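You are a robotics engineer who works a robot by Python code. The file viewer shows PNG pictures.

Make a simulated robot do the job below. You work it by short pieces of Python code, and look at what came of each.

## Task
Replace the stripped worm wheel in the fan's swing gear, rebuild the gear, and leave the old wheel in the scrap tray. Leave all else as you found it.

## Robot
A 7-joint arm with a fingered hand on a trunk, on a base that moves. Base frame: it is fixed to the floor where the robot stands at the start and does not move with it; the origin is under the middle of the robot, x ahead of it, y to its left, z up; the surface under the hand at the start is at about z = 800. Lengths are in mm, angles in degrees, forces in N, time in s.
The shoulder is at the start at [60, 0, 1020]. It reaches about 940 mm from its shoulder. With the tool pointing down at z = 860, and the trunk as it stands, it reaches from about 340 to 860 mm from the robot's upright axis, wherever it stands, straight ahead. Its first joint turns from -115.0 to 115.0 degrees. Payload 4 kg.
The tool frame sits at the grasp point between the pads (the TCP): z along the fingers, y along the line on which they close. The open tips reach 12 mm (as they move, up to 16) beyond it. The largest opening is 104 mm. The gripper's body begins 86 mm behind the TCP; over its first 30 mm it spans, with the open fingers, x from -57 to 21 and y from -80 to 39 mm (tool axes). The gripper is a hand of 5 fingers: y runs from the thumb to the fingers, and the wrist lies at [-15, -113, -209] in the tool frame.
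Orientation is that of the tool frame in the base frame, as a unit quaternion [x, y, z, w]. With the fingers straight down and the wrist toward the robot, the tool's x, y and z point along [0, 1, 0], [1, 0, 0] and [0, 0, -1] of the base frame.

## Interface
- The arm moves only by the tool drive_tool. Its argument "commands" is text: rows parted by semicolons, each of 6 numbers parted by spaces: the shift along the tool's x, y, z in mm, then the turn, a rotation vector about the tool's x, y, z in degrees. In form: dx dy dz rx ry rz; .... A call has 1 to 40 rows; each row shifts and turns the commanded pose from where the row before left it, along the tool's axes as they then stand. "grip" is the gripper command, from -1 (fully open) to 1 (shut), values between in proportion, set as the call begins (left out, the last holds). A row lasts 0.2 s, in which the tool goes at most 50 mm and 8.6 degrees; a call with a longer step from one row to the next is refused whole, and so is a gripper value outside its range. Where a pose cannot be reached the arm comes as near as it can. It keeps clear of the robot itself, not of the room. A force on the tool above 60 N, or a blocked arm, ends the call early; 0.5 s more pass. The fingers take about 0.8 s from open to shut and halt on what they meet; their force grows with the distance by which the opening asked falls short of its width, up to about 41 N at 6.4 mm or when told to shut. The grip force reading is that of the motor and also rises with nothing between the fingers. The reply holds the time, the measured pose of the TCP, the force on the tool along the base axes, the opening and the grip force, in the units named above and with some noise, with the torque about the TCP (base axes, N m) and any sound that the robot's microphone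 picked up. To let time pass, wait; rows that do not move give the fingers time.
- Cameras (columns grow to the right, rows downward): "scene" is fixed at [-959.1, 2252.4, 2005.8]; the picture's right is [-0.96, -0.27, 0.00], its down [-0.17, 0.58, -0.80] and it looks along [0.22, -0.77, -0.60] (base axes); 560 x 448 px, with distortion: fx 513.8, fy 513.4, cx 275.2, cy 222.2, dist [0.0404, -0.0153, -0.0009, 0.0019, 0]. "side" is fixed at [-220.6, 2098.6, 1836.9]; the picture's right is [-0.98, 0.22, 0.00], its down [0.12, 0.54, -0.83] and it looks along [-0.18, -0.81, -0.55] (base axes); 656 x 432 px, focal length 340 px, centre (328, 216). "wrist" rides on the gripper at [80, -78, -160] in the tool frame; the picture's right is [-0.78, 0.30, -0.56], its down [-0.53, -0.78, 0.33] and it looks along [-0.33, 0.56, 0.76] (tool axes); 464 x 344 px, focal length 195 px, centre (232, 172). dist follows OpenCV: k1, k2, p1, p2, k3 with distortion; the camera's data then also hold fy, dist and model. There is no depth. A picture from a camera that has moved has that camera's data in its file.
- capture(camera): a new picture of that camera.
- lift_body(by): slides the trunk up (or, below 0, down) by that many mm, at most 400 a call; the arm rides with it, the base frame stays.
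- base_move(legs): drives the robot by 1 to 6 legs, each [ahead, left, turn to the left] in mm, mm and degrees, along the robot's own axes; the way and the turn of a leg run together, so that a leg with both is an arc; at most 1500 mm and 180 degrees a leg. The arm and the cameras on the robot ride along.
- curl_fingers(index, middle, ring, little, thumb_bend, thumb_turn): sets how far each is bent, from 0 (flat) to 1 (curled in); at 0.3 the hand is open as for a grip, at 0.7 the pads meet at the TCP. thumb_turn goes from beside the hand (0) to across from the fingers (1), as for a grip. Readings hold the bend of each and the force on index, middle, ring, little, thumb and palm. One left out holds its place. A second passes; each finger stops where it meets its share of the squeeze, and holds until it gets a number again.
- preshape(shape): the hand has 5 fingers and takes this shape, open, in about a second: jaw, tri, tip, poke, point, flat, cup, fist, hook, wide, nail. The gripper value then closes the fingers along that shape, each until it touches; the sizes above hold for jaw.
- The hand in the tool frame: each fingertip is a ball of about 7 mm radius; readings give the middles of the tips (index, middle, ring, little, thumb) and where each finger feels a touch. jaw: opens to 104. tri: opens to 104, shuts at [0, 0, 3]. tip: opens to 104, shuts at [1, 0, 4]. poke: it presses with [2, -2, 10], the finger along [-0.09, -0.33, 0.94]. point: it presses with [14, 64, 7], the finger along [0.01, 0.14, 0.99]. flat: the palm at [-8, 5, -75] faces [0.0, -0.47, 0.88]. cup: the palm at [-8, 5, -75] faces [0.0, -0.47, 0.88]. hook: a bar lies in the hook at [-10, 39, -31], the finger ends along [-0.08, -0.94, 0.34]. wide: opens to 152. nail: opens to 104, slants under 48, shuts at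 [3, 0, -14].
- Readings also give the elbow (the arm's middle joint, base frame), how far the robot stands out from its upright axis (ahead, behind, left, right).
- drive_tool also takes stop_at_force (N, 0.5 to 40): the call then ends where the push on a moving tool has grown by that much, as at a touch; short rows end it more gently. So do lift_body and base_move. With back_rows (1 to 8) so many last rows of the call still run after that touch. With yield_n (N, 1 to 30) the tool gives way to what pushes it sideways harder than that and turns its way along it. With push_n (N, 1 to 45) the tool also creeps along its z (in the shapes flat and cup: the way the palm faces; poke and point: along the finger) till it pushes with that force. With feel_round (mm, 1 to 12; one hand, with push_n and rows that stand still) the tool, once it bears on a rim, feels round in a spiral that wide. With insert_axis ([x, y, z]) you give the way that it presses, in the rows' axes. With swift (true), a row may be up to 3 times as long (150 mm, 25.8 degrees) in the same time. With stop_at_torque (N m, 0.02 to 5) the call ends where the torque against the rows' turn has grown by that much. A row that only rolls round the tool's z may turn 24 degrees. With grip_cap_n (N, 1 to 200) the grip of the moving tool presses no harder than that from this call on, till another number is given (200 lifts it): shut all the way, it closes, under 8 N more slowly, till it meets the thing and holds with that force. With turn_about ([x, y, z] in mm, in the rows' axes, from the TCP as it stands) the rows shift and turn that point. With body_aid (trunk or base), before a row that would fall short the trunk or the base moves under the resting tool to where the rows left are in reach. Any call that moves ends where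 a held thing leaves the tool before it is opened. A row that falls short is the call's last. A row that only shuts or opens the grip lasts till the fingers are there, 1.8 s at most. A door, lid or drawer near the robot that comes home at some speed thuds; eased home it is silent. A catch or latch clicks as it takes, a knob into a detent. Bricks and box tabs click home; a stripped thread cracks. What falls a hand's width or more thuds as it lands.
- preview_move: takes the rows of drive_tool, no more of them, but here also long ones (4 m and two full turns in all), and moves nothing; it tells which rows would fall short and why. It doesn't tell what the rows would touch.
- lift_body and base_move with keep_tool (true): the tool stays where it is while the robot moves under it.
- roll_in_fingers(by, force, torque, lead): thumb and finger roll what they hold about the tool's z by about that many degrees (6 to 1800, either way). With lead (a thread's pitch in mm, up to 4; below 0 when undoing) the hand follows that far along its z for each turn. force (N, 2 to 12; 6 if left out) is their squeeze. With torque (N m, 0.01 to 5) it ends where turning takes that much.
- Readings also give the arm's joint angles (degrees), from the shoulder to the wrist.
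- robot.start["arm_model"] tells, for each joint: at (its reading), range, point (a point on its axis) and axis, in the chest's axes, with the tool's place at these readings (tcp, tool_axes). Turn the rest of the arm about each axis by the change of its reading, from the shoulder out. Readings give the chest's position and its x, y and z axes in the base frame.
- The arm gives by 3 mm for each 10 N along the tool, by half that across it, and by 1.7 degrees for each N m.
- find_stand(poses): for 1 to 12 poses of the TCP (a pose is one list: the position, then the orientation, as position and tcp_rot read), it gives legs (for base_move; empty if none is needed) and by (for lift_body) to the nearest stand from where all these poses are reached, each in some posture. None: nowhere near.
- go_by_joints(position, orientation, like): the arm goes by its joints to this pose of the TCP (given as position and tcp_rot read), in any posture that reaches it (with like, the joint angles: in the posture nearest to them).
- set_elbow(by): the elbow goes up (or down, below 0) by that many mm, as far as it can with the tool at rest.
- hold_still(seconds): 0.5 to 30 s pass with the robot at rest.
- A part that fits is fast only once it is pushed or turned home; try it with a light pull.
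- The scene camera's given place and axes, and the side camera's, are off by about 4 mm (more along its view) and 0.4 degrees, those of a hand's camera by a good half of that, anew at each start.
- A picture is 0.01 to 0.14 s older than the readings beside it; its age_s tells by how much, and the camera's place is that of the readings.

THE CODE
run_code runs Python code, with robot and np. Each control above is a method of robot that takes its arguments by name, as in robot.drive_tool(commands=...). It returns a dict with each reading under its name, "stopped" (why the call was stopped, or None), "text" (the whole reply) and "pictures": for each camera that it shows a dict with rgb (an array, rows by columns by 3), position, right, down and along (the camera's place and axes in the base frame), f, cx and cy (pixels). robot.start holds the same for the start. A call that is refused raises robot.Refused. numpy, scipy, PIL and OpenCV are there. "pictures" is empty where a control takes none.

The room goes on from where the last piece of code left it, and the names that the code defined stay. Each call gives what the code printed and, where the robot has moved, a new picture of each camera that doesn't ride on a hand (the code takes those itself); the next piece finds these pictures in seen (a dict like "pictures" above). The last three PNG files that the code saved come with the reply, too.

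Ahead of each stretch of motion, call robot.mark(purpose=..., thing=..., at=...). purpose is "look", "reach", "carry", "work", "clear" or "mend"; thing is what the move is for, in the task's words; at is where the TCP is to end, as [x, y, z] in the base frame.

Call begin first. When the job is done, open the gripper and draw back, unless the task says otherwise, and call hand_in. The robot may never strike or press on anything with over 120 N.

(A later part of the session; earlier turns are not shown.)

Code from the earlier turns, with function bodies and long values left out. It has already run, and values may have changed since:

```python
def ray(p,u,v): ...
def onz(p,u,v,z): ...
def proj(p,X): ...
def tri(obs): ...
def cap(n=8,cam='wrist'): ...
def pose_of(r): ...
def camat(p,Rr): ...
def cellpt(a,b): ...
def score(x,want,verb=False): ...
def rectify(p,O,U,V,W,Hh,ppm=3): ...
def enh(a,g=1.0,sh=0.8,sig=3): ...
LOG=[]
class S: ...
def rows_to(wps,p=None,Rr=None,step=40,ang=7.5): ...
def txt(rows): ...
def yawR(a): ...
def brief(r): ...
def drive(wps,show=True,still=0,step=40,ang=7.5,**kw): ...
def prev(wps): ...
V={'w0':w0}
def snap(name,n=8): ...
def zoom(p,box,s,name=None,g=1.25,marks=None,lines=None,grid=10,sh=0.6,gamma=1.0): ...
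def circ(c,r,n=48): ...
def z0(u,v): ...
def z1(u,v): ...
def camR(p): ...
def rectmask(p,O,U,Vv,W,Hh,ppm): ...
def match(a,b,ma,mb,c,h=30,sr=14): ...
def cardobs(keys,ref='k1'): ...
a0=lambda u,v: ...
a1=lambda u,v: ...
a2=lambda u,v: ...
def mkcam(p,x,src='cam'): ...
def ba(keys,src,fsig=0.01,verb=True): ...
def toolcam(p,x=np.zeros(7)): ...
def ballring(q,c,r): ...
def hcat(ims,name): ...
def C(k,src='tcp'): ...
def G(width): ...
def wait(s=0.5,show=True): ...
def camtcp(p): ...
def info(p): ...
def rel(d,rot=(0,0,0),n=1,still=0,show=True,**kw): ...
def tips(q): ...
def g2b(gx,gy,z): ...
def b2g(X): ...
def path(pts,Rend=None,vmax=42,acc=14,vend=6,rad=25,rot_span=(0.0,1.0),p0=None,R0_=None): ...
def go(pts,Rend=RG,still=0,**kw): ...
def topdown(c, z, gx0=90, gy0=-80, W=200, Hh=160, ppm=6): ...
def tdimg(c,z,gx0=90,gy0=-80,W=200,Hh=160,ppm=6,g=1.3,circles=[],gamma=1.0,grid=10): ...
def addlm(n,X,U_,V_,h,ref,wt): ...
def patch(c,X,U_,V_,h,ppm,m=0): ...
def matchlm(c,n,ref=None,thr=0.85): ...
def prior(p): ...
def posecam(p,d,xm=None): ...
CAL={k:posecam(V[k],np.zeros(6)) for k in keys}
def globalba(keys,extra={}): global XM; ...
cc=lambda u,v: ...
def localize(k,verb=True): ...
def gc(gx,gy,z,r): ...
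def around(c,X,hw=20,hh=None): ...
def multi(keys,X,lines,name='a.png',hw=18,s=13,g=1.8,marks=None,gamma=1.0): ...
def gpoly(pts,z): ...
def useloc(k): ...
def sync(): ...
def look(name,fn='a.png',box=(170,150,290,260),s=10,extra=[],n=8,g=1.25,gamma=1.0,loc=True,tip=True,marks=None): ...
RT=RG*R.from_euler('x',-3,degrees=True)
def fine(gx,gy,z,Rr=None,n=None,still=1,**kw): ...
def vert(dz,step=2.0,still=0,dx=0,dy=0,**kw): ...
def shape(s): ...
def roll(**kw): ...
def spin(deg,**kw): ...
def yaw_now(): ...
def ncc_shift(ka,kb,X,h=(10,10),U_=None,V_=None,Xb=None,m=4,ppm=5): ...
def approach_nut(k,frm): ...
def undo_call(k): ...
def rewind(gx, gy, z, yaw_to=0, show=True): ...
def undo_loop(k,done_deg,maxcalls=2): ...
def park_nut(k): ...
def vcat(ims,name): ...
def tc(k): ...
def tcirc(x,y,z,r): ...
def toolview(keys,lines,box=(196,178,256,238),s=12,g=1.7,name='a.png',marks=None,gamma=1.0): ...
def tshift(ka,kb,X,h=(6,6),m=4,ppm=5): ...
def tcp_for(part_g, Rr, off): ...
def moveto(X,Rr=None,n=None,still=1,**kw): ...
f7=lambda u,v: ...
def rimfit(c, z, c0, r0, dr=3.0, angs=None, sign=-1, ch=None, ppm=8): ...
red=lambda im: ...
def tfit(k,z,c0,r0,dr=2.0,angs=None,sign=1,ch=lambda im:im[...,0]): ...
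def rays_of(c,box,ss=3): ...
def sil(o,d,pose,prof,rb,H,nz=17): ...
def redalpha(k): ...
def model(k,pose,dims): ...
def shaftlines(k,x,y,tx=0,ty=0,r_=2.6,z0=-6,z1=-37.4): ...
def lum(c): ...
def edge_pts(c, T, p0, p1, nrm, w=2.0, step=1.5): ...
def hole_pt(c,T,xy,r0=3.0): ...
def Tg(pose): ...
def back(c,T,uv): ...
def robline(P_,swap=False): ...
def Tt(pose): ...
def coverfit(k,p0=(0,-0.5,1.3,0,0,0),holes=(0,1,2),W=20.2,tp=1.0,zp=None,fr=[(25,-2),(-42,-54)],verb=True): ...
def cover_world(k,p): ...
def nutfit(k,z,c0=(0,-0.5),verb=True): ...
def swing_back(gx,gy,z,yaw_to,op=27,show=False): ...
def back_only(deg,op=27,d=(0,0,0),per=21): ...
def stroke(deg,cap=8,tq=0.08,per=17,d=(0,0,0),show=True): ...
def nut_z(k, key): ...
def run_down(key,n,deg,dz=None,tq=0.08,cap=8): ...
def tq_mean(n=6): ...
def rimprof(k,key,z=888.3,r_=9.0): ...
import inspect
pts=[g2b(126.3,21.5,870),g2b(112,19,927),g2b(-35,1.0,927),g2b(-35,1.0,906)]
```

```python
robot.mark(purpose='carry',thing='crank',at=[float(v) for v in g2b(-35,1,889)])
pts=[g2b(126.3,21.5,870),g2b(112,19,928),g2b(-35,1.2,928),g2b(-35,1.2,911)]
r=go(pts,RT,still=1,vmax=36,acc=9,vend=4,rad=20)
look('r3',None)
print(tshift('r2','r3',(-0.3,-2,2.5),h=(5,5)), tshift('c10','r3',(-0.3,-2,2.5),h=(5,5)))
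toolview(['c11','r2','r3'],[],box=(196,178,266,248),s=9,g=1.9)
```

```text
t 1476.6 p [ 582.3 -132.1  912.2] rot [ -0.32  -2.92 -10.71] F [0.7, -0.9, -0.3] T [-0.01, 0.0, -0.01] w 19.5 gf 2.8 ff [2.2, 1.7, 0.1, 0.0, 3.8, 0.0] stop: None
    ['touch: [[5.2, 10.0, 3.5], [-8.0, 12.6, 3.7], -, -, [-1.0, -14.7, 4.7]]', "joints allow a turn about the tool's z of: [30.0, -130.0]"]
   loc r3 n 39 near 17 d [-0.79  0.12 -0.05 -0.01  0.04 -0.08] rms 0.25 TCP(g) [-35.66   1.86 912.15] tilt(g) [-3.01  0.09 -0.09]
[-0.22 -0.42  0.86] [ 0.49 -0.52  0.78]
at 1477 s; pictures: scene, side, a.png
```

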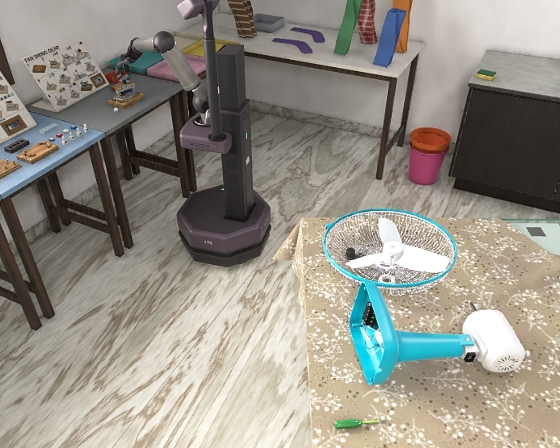

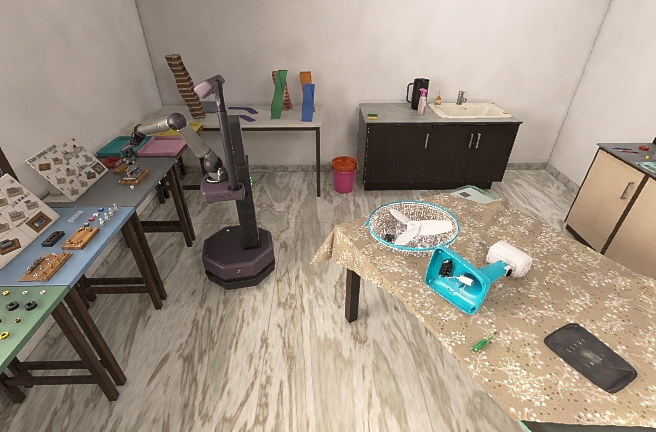

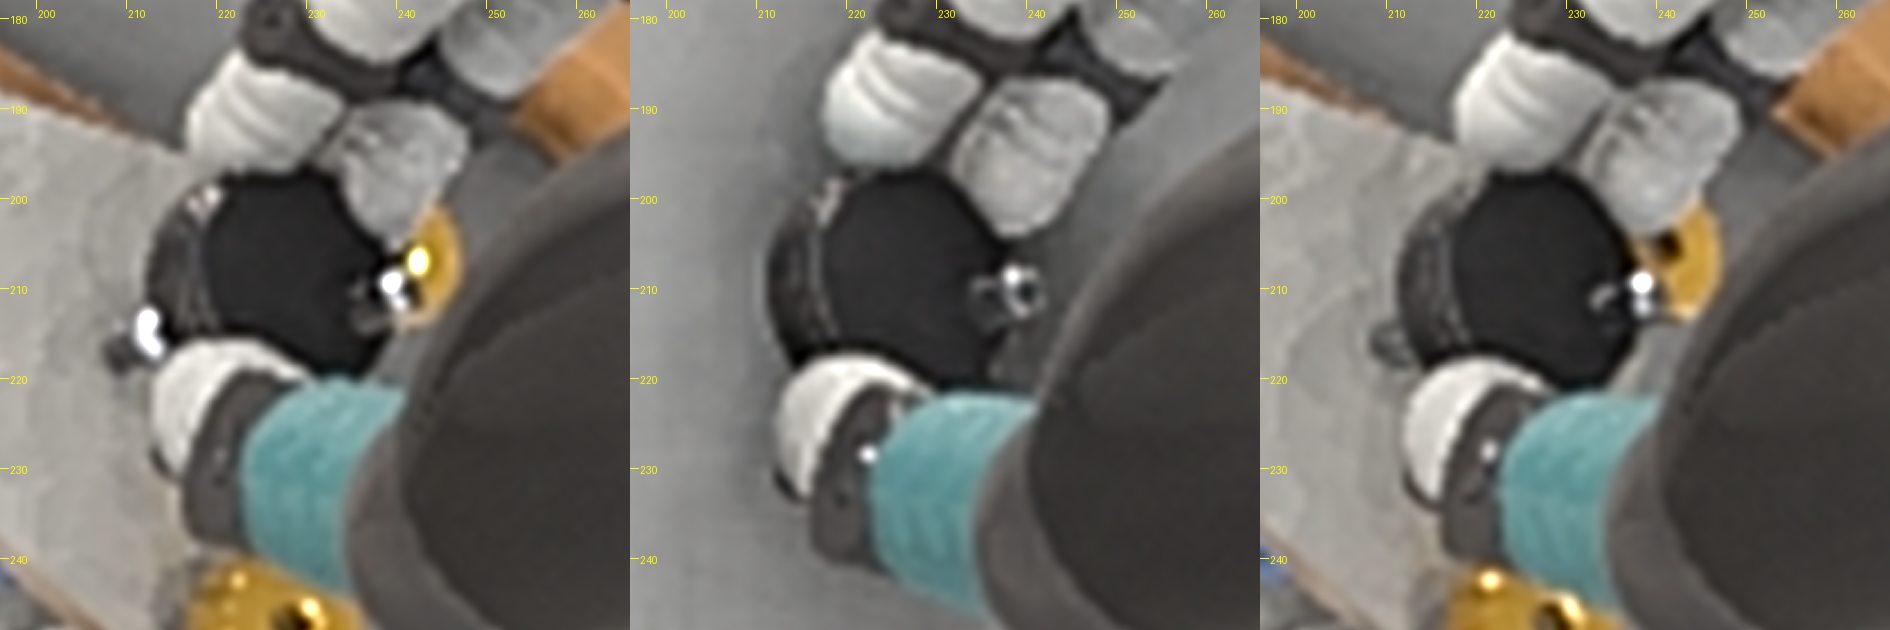

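```python
ims=[]
for k,z0 in [('c1',878),('c9',878),('c10',878),('r2',801),('r3',None)]:
    c=CAL[k]
    if k=='r2': L=[gc(125.3,20,801,12),gc(125.3,20,810,12)]
    elif k=='r3':
        L=[gc(-35.3,0.3,877,2.5),gc(-35.3,0.3,884,2.5)]
    else: L=[gc(-35.3,0.3,z0,12),gc(-35.3,0.3,z0+9,12)]
    ims.append(zoom(c,(204,190,246,230),10,g=2.2,lines=L))
hcat(ims,'a.png')
```

```text
at 1477 s; pictures: none, as the robot has not moved
```

```python
import os
print(os.getcwd(), len(ims), ims[0].size)
hcat(ims,'d.png')
```

```text
/workdir/runs/start0 5 (420, 400)
at 1477 s; pictures: none, as the robot has not moved
```

```python
hcat(ims[:3],'a.png');hcat(ims[3:],'b.png')
```

```text
at 1477 s; pictures: a.png, b.png
```

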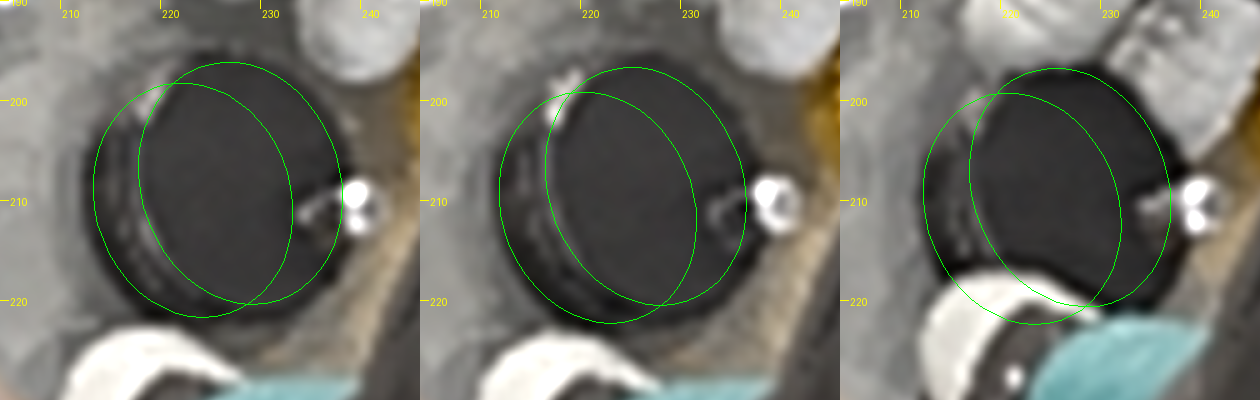

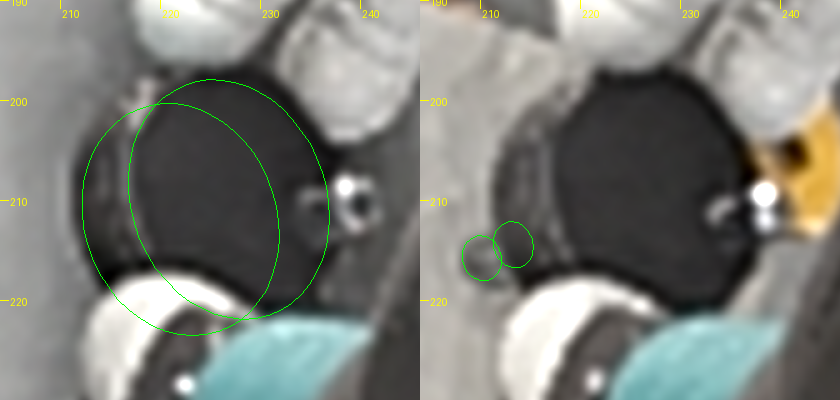

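```python
r=fine(-34.7,0.8,898,RT,stop_at_force=2)
look('r4',None)
print(tshift('r3','r4',(-0.3,-2,2.5),h=(5,5)))
toolview(['c10','r3','r4'],[],box=(196,178,266,248),s=9,g=1.9)
```

```text
t 1477.8 p [ 580.7 -132.2  898.4] rot [ -0.32  -2.92 -10.55] F [0.2, 0.8, 0.4] T [0.01, -0.02, -0.02] w 19.5 gf 3.2 ff [2.2, 1.6, 0.1, 0.1, 3.7, 0.1] stop: None
    ['touch: [[5.9, 9.8, 3.5], [-8.3, 12.3, 3.9], -, -, [-1.0, -14.7, 4.8]]', "joints allow a turn about the tool's z of: [30.0, -130.0]"]
   loc r4 n 35 near 16 d [-0.96  0.42 -0.15 -0.01  0.01  0.01] rms 0.26 TCP(g) [-35.78   0.09 898.25] tilt(g) [-3.04  0.04 -0.1 ]
[-0.38  0.11  0.92]
at 1478 s; pictures: scene, side, a.png
```

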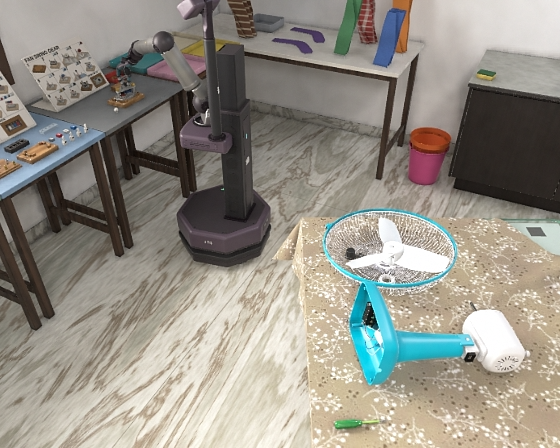

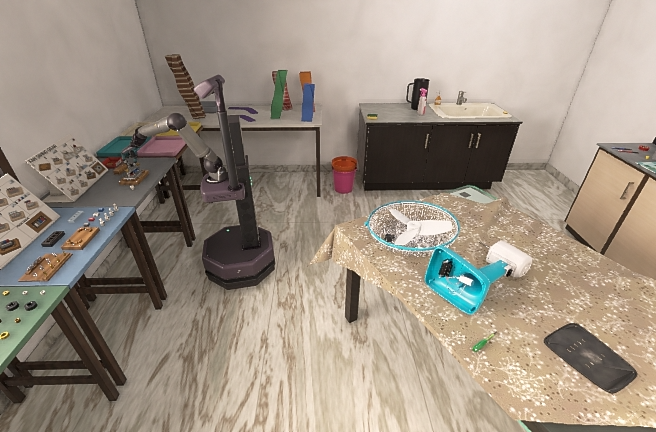

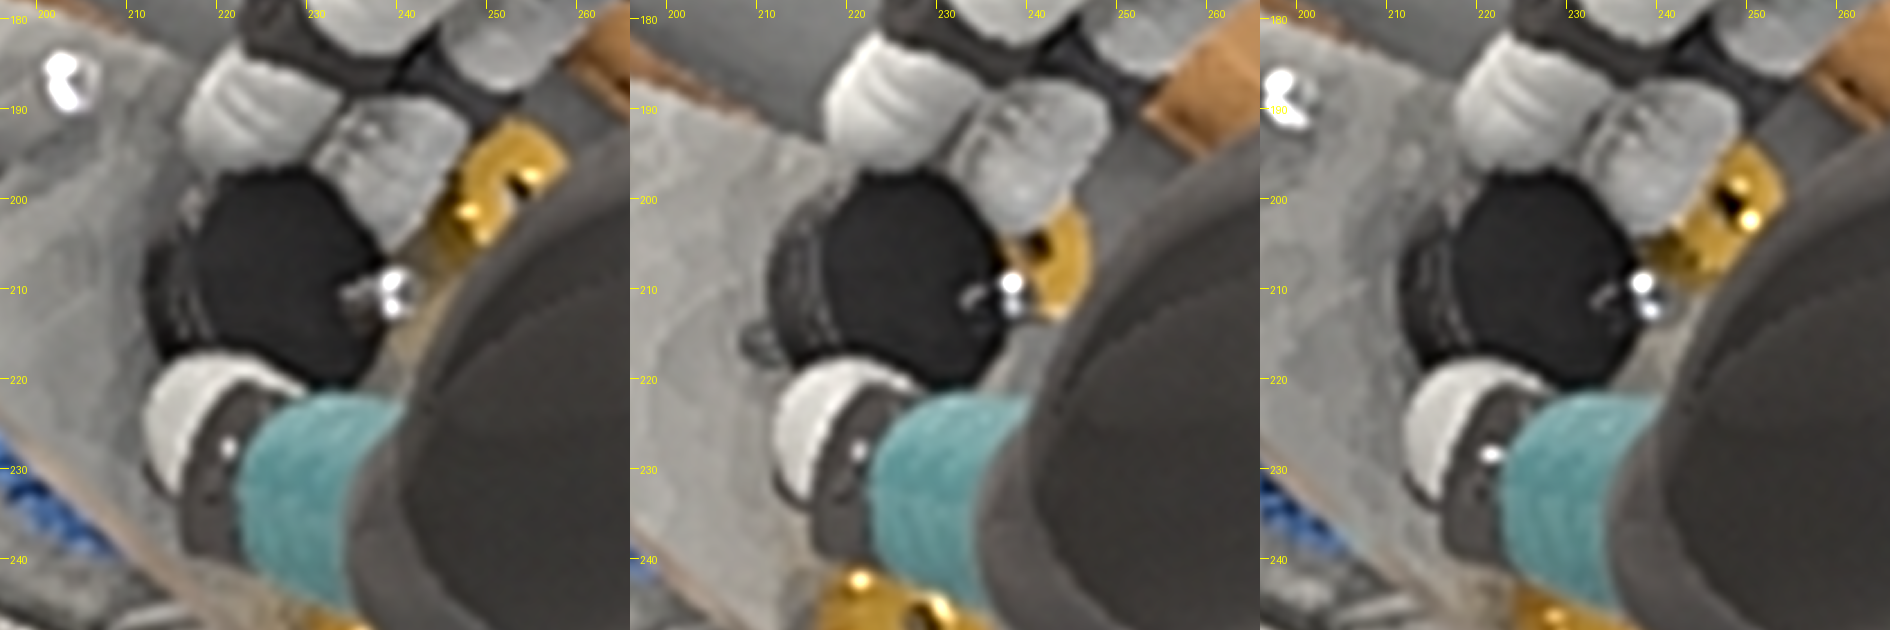

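```python
r=fine(-34.6,0.9,896.8,RT,n=2,stop_at_force=2)
look('r5',None)
print(tshift('r4','r5',(-0.3,-2,2.5),h=(5,5)))
print(ncc_shift('c10','r5',g2b(-0.8,0.5,897),h=(4,4)))
```

```text
t 1478.8 p [ 581.  -131.   897.1] rot [ -0.32  -2.92 -10.71] F [0.3, 0.3, -0.3] T [-0.05, -0.02, 0.0] w 19.7 gf 3.0 ff [2.4, 1.4, 0.0, 0.1, 3.6, 0.0] stop: None
    ['touch: [[6.2, 11.5, 4.4], [-7.9, 11.1, 4.0], -, -, [-0.8, -15.8, 4.5]]', "joints allow a turn about the tool's z of: [30.0, -130.0]"]
   loc r5 n 35 near 16 d [ 0.35  0.25 -0.57 -0.01 -0.02  0.06] rms 0.26 TCP(g) [-34.47   1.48 896.53] tilt(g) [-3.04  0.03 -0.05]
[-0.16  0.19  0.84]
[-0.17  0.21  0.98]
at 1479 s; pictures: scene, side
```

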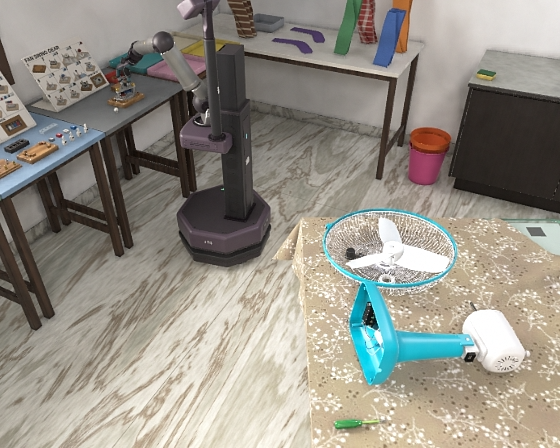

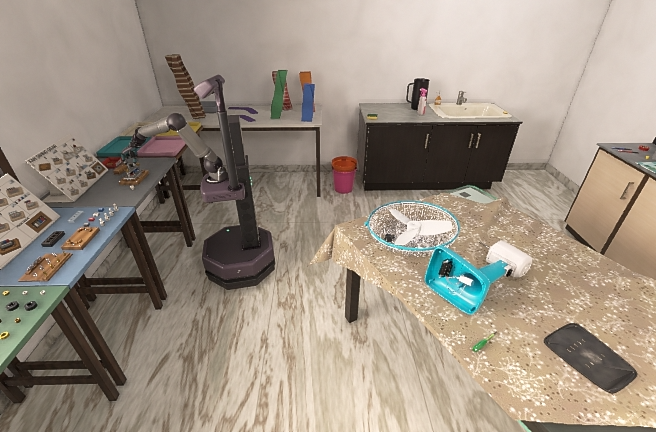

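```python
sync()
r=drive([(g2b(-34.7,1.1,895.0),None,0.8),(g2b(-34.7,1.1,889.0),None,0.8)],stop_at_force=2,still=1)
look('r6',None)
print(tshift('r5','r6',(-0.3,-2,2.5),h=(5,5)))
toolview(['c10','r5','r6'],[],box=(196,178,266,248),s=9,g=1.9)
```

```text
t 1481.3 p [ 580.9 -130.3  892.2] rot [ -0.41  -2.84 -11.28] F [0.4, 0.7, 0.4] T [-0.02, 0.01, 0.01] w 21.4 gf 2.9 ff [1.9, 2.1, 0.0, 0.0, 3.9, 0.0] stop: stopped in row 10: the force on the tool changed by as much as was asked; the commanded pose now lies on the row's line, as far along as the tool got
    ['touch: [[6.2, 11.2, 4.1], [-8.0, 12.1, 3.2], -, -, [-1.3, -13.7, 3.5]]', "joints allow a turn about the tool's z of: [30.0, -130.0]", "stopped in row 10: the force on the tool changed by as much as was asked; the commanded pose now lies on the row's line, as far along as the tool got"]
   loc r6 n 34 near 16 d [ 0.21  0.26 -1.39  0.02 -0.01 -0.01] rms 0.29 TCP(g) [-33.82   1.11 890.81] tilt(g) [-2.99 -0.08  0.43]
[-0.52  0.34  0.81]
at 1481 s; pictures: scene, side, a.png
```

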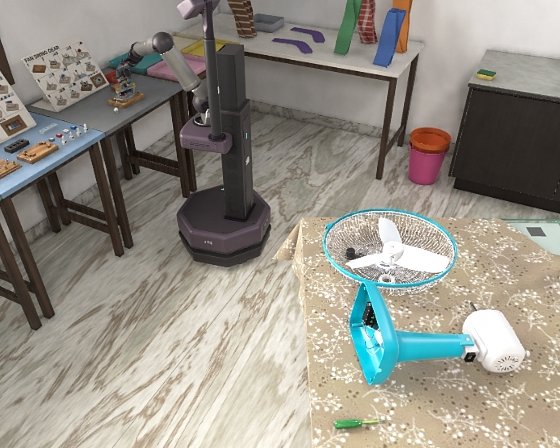

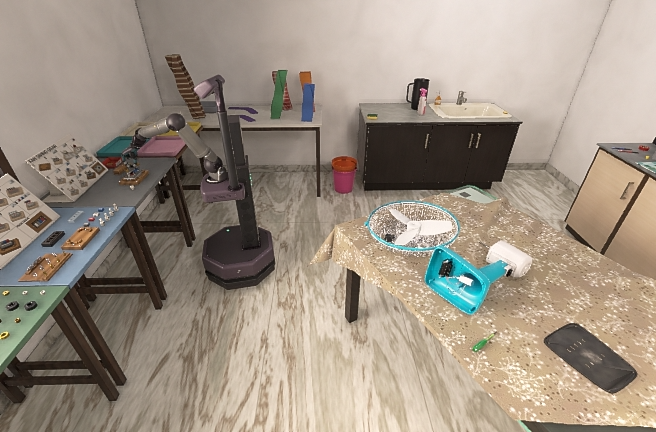

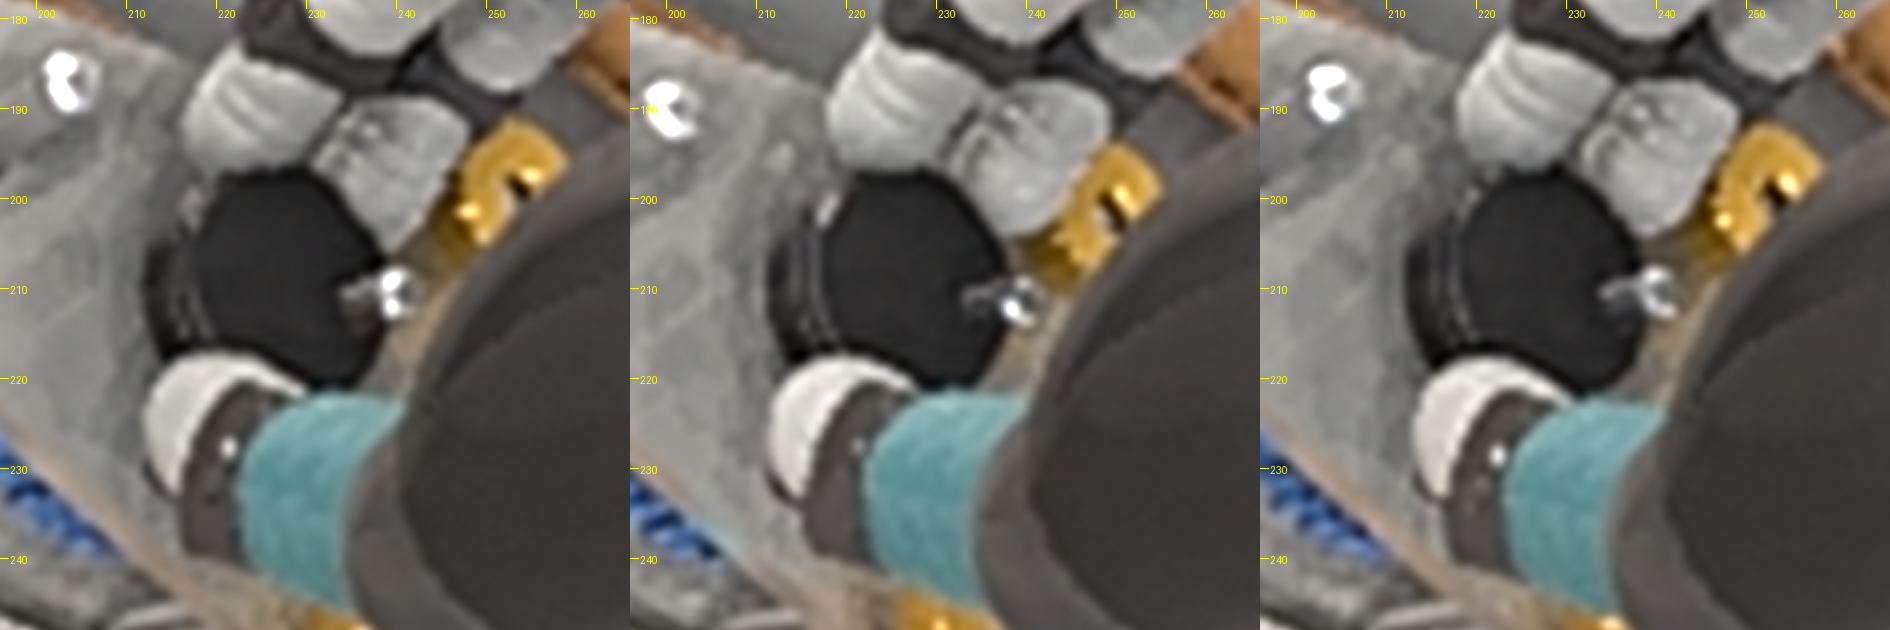

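```python
robot.mark(purpose='work',thing='crank',at=[float(v) for v in g2b(-34.7,1.1,888.5)])
sync()
r=drive([(g2b(-34.4,1.1,886.5),None,0.7)],stop_at_force=8,still=2)
look('r7',None)
print(tshift('r6','r7',(-0.3,-2,2.5),h=(5,5)))
print(ncc_shift('c1','r7',g2b(-35.3,0.3,887),h=(8,6)), ncc_shift('c1','r6',g2b(-35.3,0.3,887),h=(8,6)),ncc_shift('c1','c10',g2b(-35.3,0.3,887),h=(8,6)))
ims=[]
for k in ['c1','c10','r6','r7']:
    ims.append(zoom(CAL[k],(204,190,248,230),10,g=2.2,lines=[gc(-35.3,0.3,878,13),gc(-35.3,0.3,887,13)]))
hcat(ims,'a.png')
```

```text
t 1483.5 p [ 581.3 -129.9  889.5] rot [ -0.41  -2.84 -11.12] F [-0.3, -0.2, 1.6] T [-0.02, 0.08, 0.0] w 18.5 gf 3.4 ff [0.2, 0.9, 0.0, 0.1, 1.5, 0.0] stop: stopped in row 8: the force on the tool changed by as much as was asked; the commanded pose now lies on the row's line, as far along as the tool got
    ['touch: [-, [-7.3, 12.8, 4.8], -, -, [-0.8, -13.4, 2.6]]', "joints allow a turn about the tool's z of: [30.0, -130.0]", 'heard: snap', "stopped in row 8: the force on the tool changed by as much as was asked; the commanded pose now lies on the row's line, as far along as the tool got"]
   loc r7 n 33 near 15 d [-0.44 -0.16 -0.71  0.03 -0.04 -0.04] rms 0.27 TCP(g) [-33.89   0.87 888.79] tilt(g) [-3.04 -0.11  0.42]
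[-0.88  3.8   0.8 ]
[-1.09  1.46  0.83] [-0.68  2.78  0.91] [-0.88  1.59  0.88]
at 1483 s; pictures: scene, side, a.png
```

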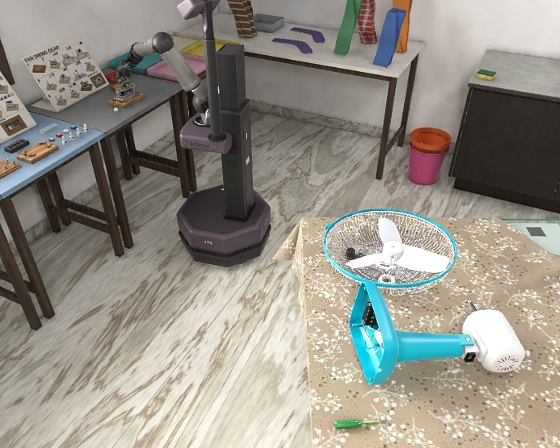

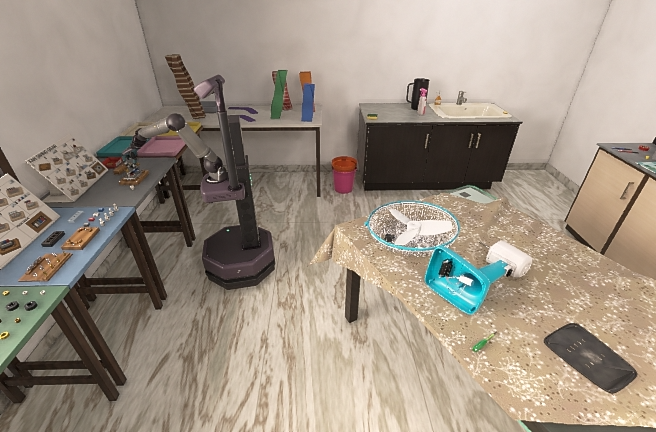

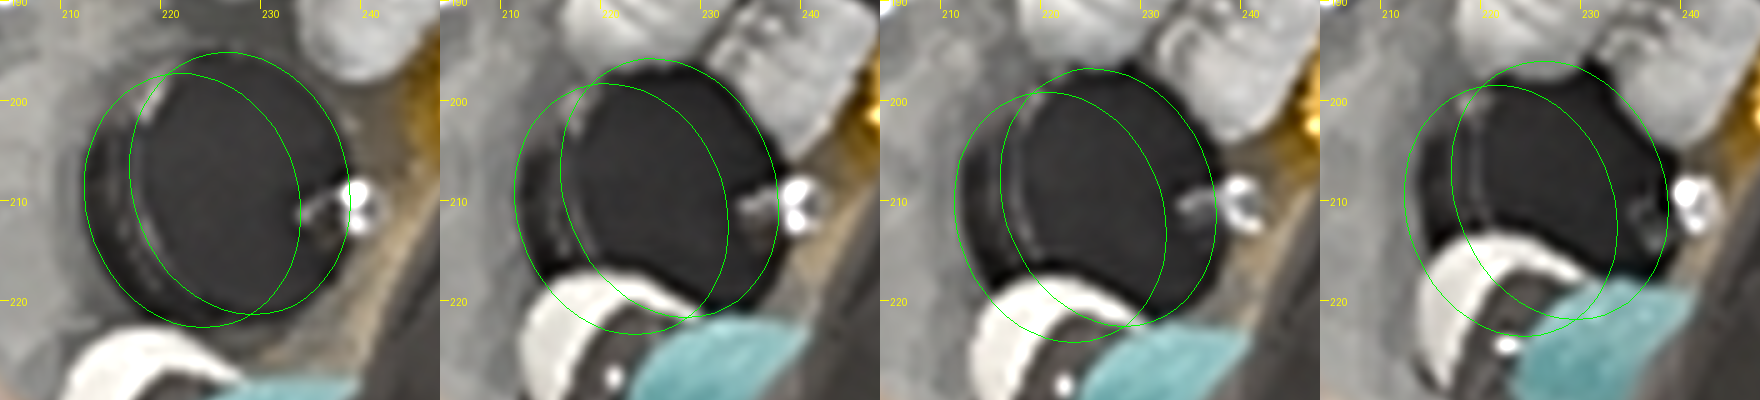

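```python
for L_ in LOG:
    t=L_[3].get('text','')
    for l in t.split('\n'):
        if 'heard' in l: print(L_[0],l)
r=robot.capture(camera='wrist')
print({k:v for k,v in r.items() if k not in('pictures',)})
look('r8',None)
toolview(['r6','r7','r8'],[],box=(196,178,266,248),s=9,g=2.2)
```

```text
21.8 heard: pop
48.6 heard: pop
1483.5 heard: snap
{'stopped': None, 'text': 'taken', 'taken': ''}
   loc r8 n 33 near 15 d [-0.44 -0.16 -0.7   0.03 -0.04 -0.04] rms 0.27 TCP(g) [-33.89   0.87 888.8 ] tilt(g) [-3.03 -0.11  0.42]
at 1483 s; pictures: a.png
```

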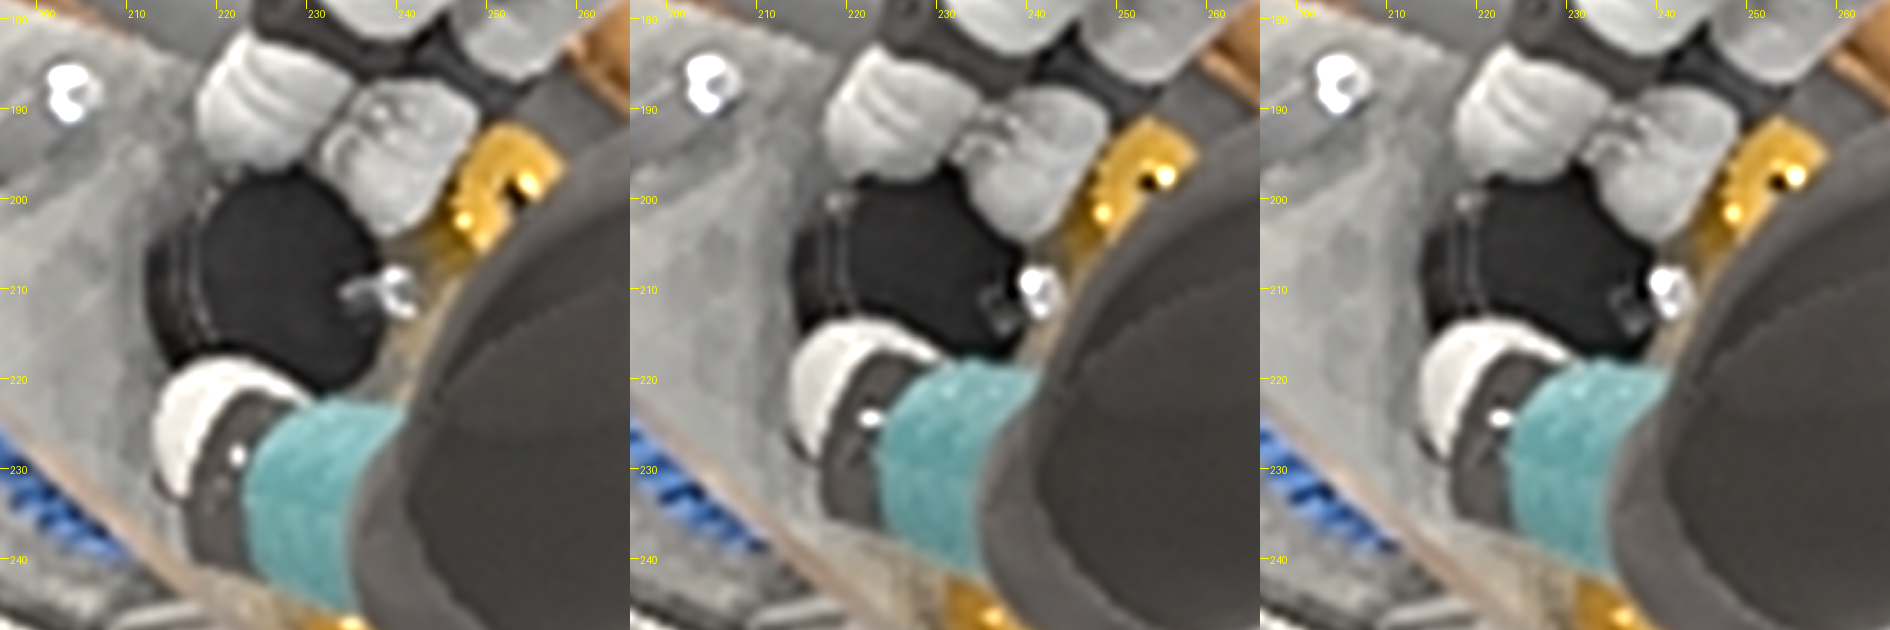

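```python
r=robot.hold_still(seconds=0.5);S.r=r;brief(r);print(r['fingertips'])
look('r9',None)
toolview(['c10','r7','r9'],[],box=(196,178,266,248),s=9,g=2.2)
for k in ['c10','c11','c12','r2','r3','r5','r6','r7']:
    print(k,V[k]['r']['width'],[V[k]['r']['fingertips'][i] for i in (0,1,4)])
```

```text
t 1484.0 p [ 581.1 -130.   889.6] rot [ -0.41  -2.84 -11.12] F [-0.6, -0.1, 0.7] T [-0.03, 0.0, 0.03] w 16.0 gf 2.5 ff [0.6, 1.4, 0.0, 0.0, 1.9, 0.0] stop: None
    ['mean force: [0.15, -0.09, 0.83]', 'touch: [[7.4, 10.6, 4.1], [-8.2, 12.8, 6.3], -, -, [0.6, -12.2, 3.1]]']
[[9.3, 11.6, 4.6], [-8.7, 15.9, 4.2], [-24.6, -5.3, -61.9], [-35.8, -7.0, -67.3], [0.0, -16.8, 3.0]]
   loc r9 n 33 near 15 d [-0.22 -0.08 -0.88  0.03 -0.04 -0.04] rms 0.26 TCP(g) [-33.9    0.89 888.72] tilt(g) [-3.04 -0.1   0.43]
c10 17.6 [[9.6, 12.4, 3.9], [-8.3, 14.7, 4.6], [-0.4, -21.1, 2.8]]
c11 16.4 [[9.2, 12.3, 4.3], [-7.7, 13.4, 4.1], [0.1, -18.3, 2.9]]
c12 15.5 [[9.2, 12.3, 4.3], [-7.5, 12.8, 3.7], [-0.7, -17.8, 3.1]]
r2 20.4 [[9.1, 16.2, 3.7], [-8.9, 16.7, 3.6], [-0.4, -19.5, 2.9]]
r3 19.5 [[9.4, 14.5, 4.2], [-8.9, 16.7, 3.6], [0.8, -21.3, 3.8]]
r5 19.7 [[7.8, 14.8, 3.7], [-8.9, 16.7, 3.6], [1.4, -20.8, 2.6]]
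r6 21.4 [[9.1, 15.4, 4.0], [-8.9, 16.7, 3.6], [-1.3, -20.4, 2.7]]
r7 18.5 [[8.7, 13.2, 4.7], [-9.1, 15.9, 3.4], [0.0, -16.8, 3.0]]
at 1484 s; pictures: scene, side, a.png
```

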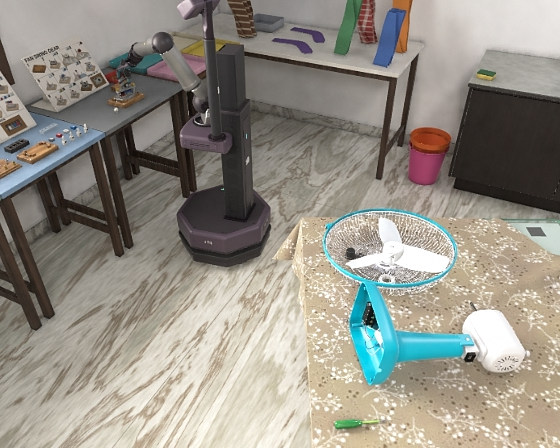

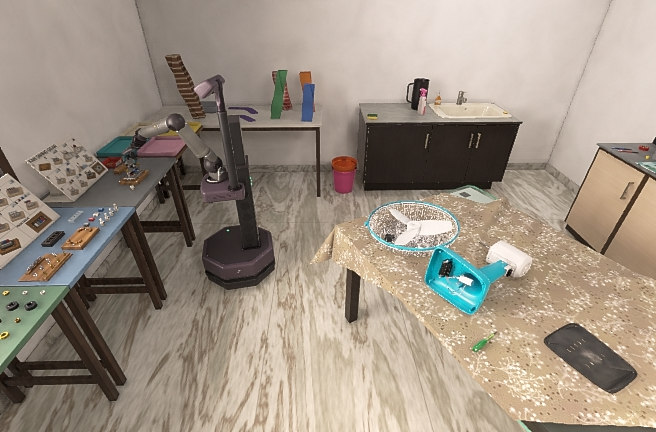

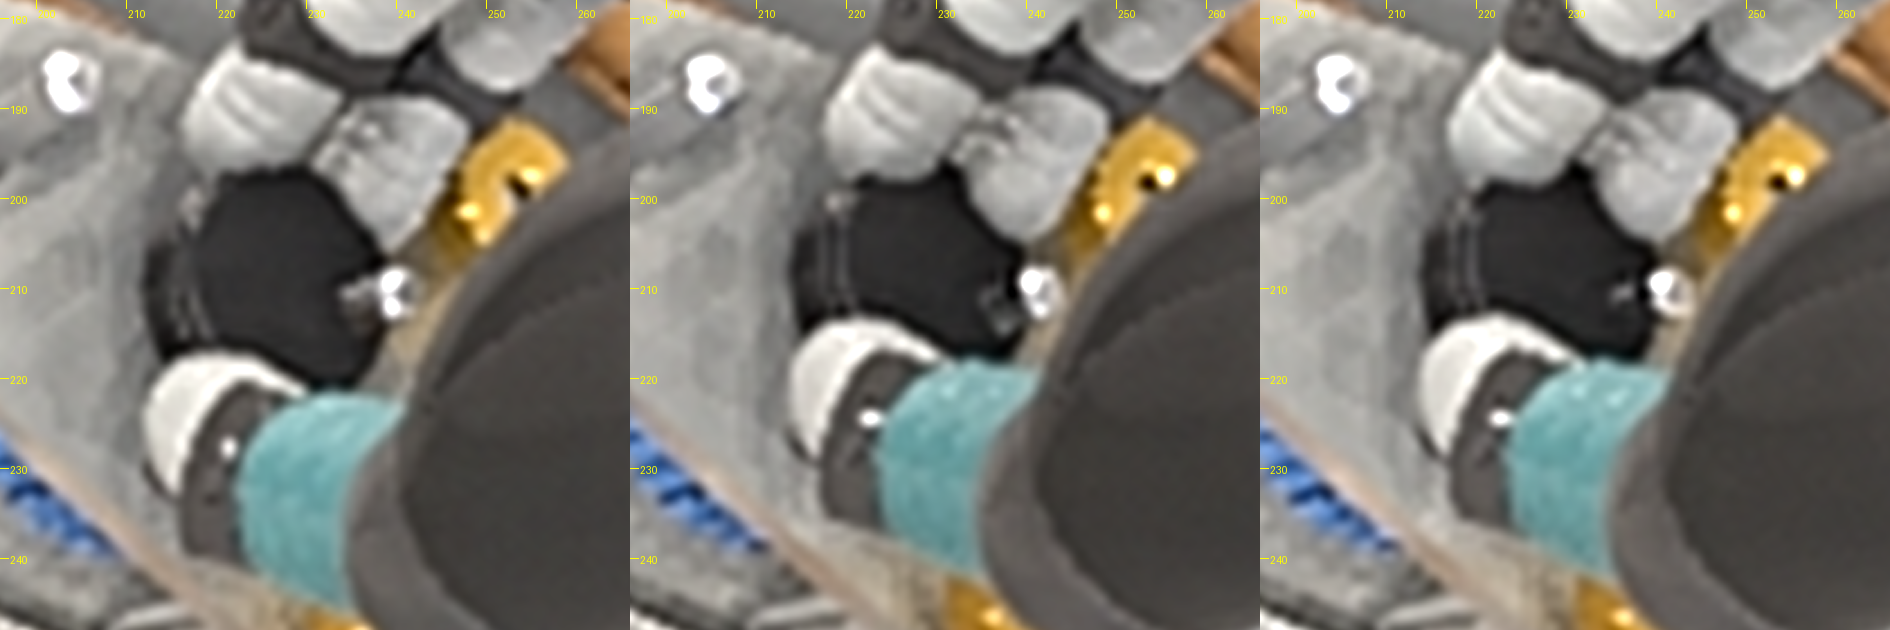

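```python
robot.mark(purpose='work',thing='crank',at=[float(v) for v in g2b(-34.2,1.0,892)])
r=vert(4.0,step=0.7,still=2,stop_at_force=2.5)
look('r10',None)
ims=[]
for k in ['c1','c10','r9','r10']:
    ims.append(zoom(CAL[k],(204,190,248,230),10,g=2.2,lines=[gc(-35.3,0.3,878,13),gc(-35.3,0.3,887,13)]))
hcat(ims,'a.png')
toolview(['c10','r9','r10'],[],box=(186,178,266,248),s=8,g=2.0,name='b.png')
```

```text
t 1485.7 p [ 579.7 -130.5  894.1] rot [ -0.41  -2.84 -11.28] F [-0.1, -0.2, -0.2] T [-0.02, 0.03, -0.05] w 15.8 gf 3.0 ff [0.5, 2.1, 0.0, 0.1, 2.4, 0.0] stop: None
    ['mean force: [-0.03, -0.27, -0.75]', 'touch: [[6.9, 9.5, 3.7], [-6.4, 13.2, 7.7], -, -, [0.2, -13.3, 3.5]]', "joints allow a turn about the tool's z of: [30.0, -130.0]"]
   loc r10 n 34 near 16 d [ 0.47 -0.1  -0.78 -0.02 -0.06 -0.03] rms 0.26 TCP(g) [-34.55   0.29 893.32] tilt(g) [-3.02  0.02  0.45]
at 1486 s; pictures: scene, side, a.png, b.png
```

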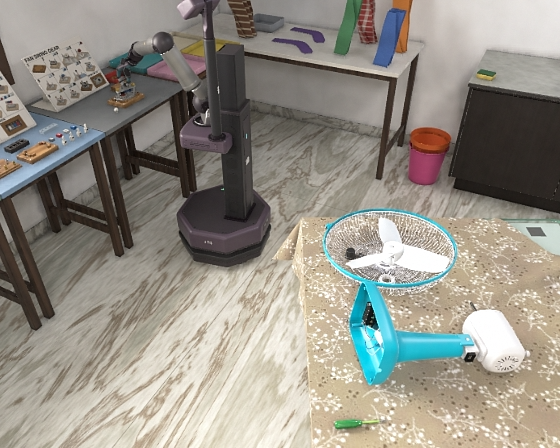

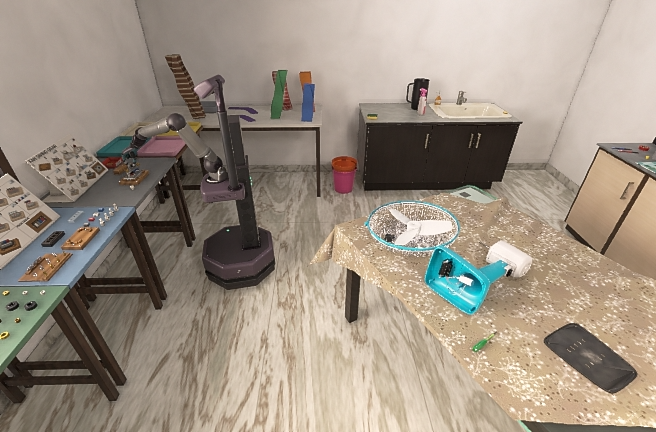

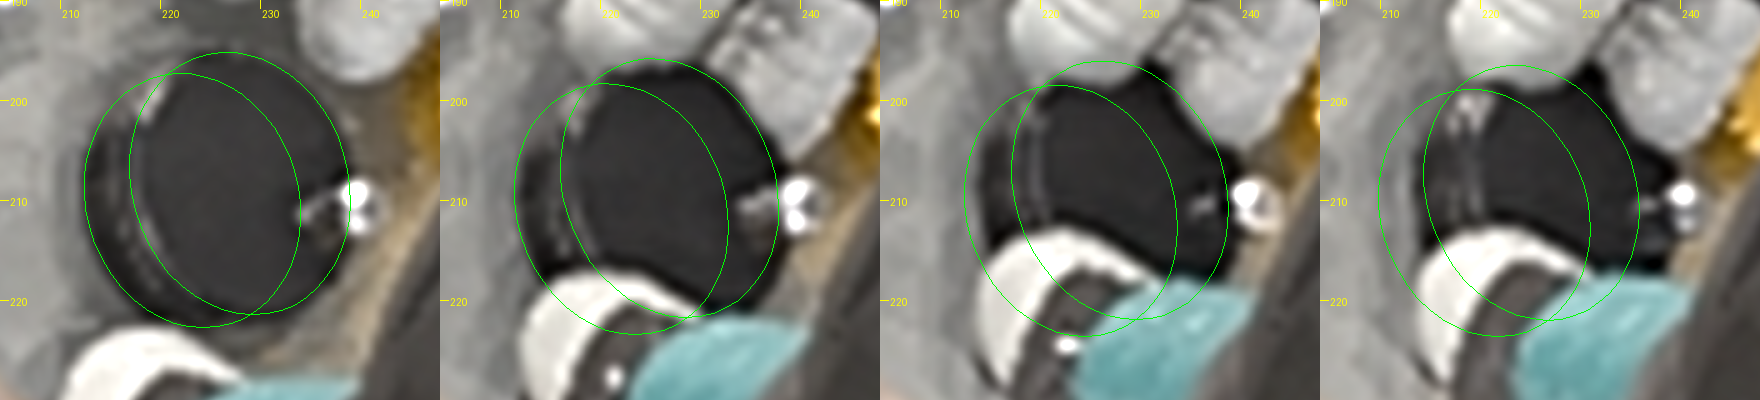

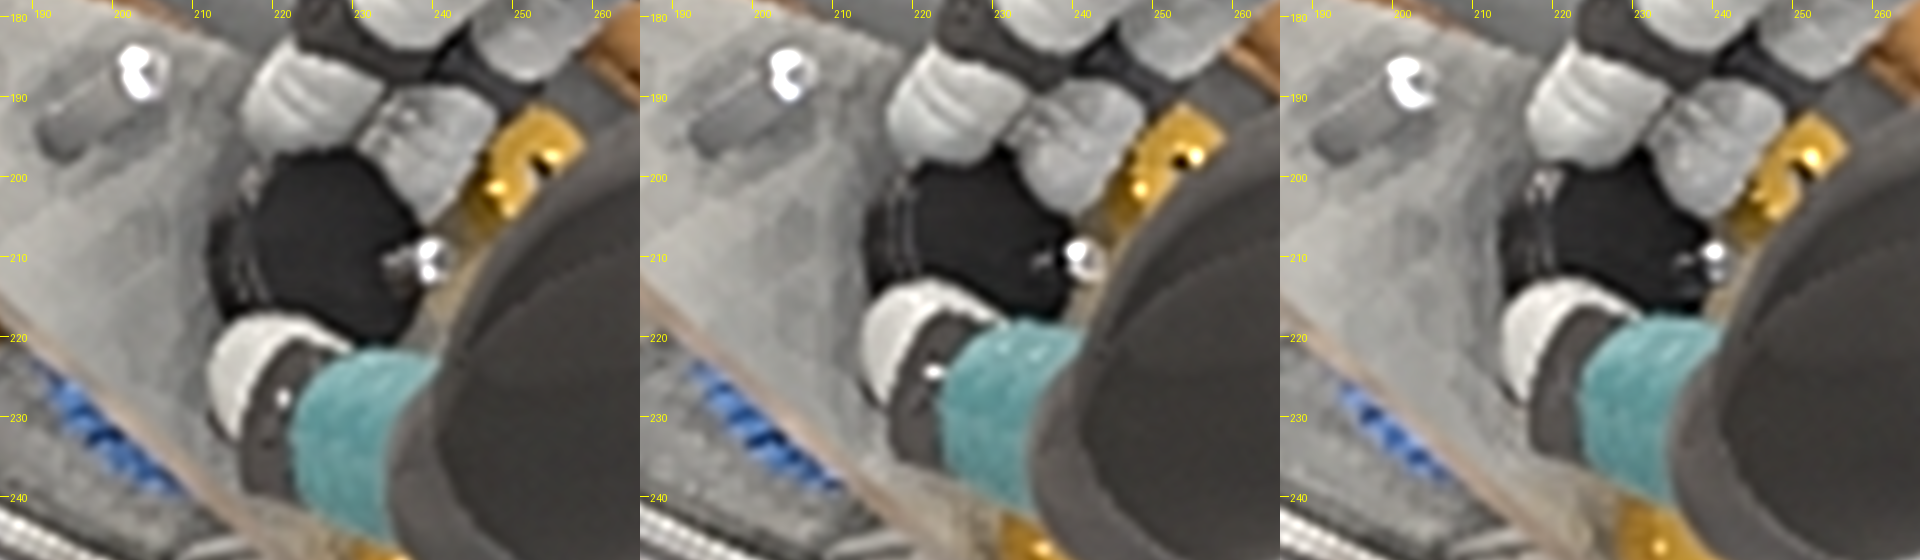

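```python
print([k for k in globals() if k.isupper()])
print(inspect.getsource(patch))
ims=[zoom(CAL[k],(180,212,220,252),11,g=1.5,lines=[gc(-35.3,0.3,z,26) for z in (850,)]) for k in ['c1','r6','r9','r10']]
hcat(ims,'a.png')
for k in ['c1','c3','c4','c5','c6','c7','c9','c10','r4','r5','r6','r7','r9','r10']:
    if k in CAL and 'tcp' in CAL[k]:
        c=CAL[k]; im=np.asarray(c['rgb'],np.float32)
        b=(im[...,2]-im[...,0])[205:255,175:225]; b=np.clip(b-35,0,None)
        if b.sum()<1: continue
        yy,xx=np.mgrid[205:255,175:225]+0.5
        print(k,np.round(b2g(c['tcp'][0]),1),round(b.sum()),np.round([(b*xx).sum()/b.sum(),(b*yy).sum()/b.sum()],1))
```

```text
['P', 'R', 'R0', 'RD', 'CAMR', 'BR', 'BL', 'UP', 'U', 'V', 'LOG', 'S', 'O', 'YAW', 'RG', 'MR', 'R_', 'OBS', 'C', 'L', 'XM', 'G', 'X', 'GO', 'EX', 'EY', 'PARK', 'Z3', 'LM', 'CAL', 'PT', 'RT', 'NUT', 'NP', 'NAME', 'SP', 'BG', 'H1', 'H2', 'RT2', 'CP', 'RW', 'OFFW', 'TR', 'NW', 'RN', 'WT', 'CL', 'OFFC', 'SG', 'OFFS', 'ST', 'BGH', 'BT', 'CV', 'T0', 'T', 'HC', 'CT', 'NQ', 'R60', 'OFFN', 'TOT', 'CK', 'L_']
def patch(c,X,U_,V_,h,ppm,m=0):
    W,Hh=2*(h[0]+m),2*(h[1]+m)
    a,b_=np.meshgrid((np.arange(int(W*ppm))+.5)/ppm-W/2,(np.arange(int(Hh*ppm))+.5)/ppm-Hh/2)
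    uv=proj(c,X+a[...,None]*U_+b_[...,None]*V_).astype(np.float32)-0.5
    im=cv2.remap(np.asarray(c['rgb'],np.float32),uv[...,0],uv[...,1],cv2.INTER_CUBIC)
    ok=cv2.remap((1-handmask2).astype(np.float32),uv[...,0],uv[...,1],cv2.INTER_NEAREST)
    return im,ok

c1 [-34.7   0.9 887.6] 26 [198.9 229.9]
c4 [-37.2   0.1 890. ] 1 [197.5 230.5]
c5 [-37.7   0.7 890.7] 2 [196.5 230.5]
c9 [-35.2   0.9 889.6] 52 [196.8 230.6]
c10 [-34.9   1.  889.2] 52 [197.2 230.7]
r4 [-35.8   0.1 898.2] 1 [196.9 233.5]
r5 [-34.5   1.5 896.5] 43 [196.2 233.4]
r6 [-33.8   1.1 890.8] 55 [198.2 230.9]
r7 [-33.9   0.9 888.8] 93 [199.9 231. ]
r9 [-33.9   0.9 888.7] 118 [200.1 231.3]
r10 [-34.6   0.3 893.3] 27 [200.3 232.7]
at 1486 s; pictures: a.png
```

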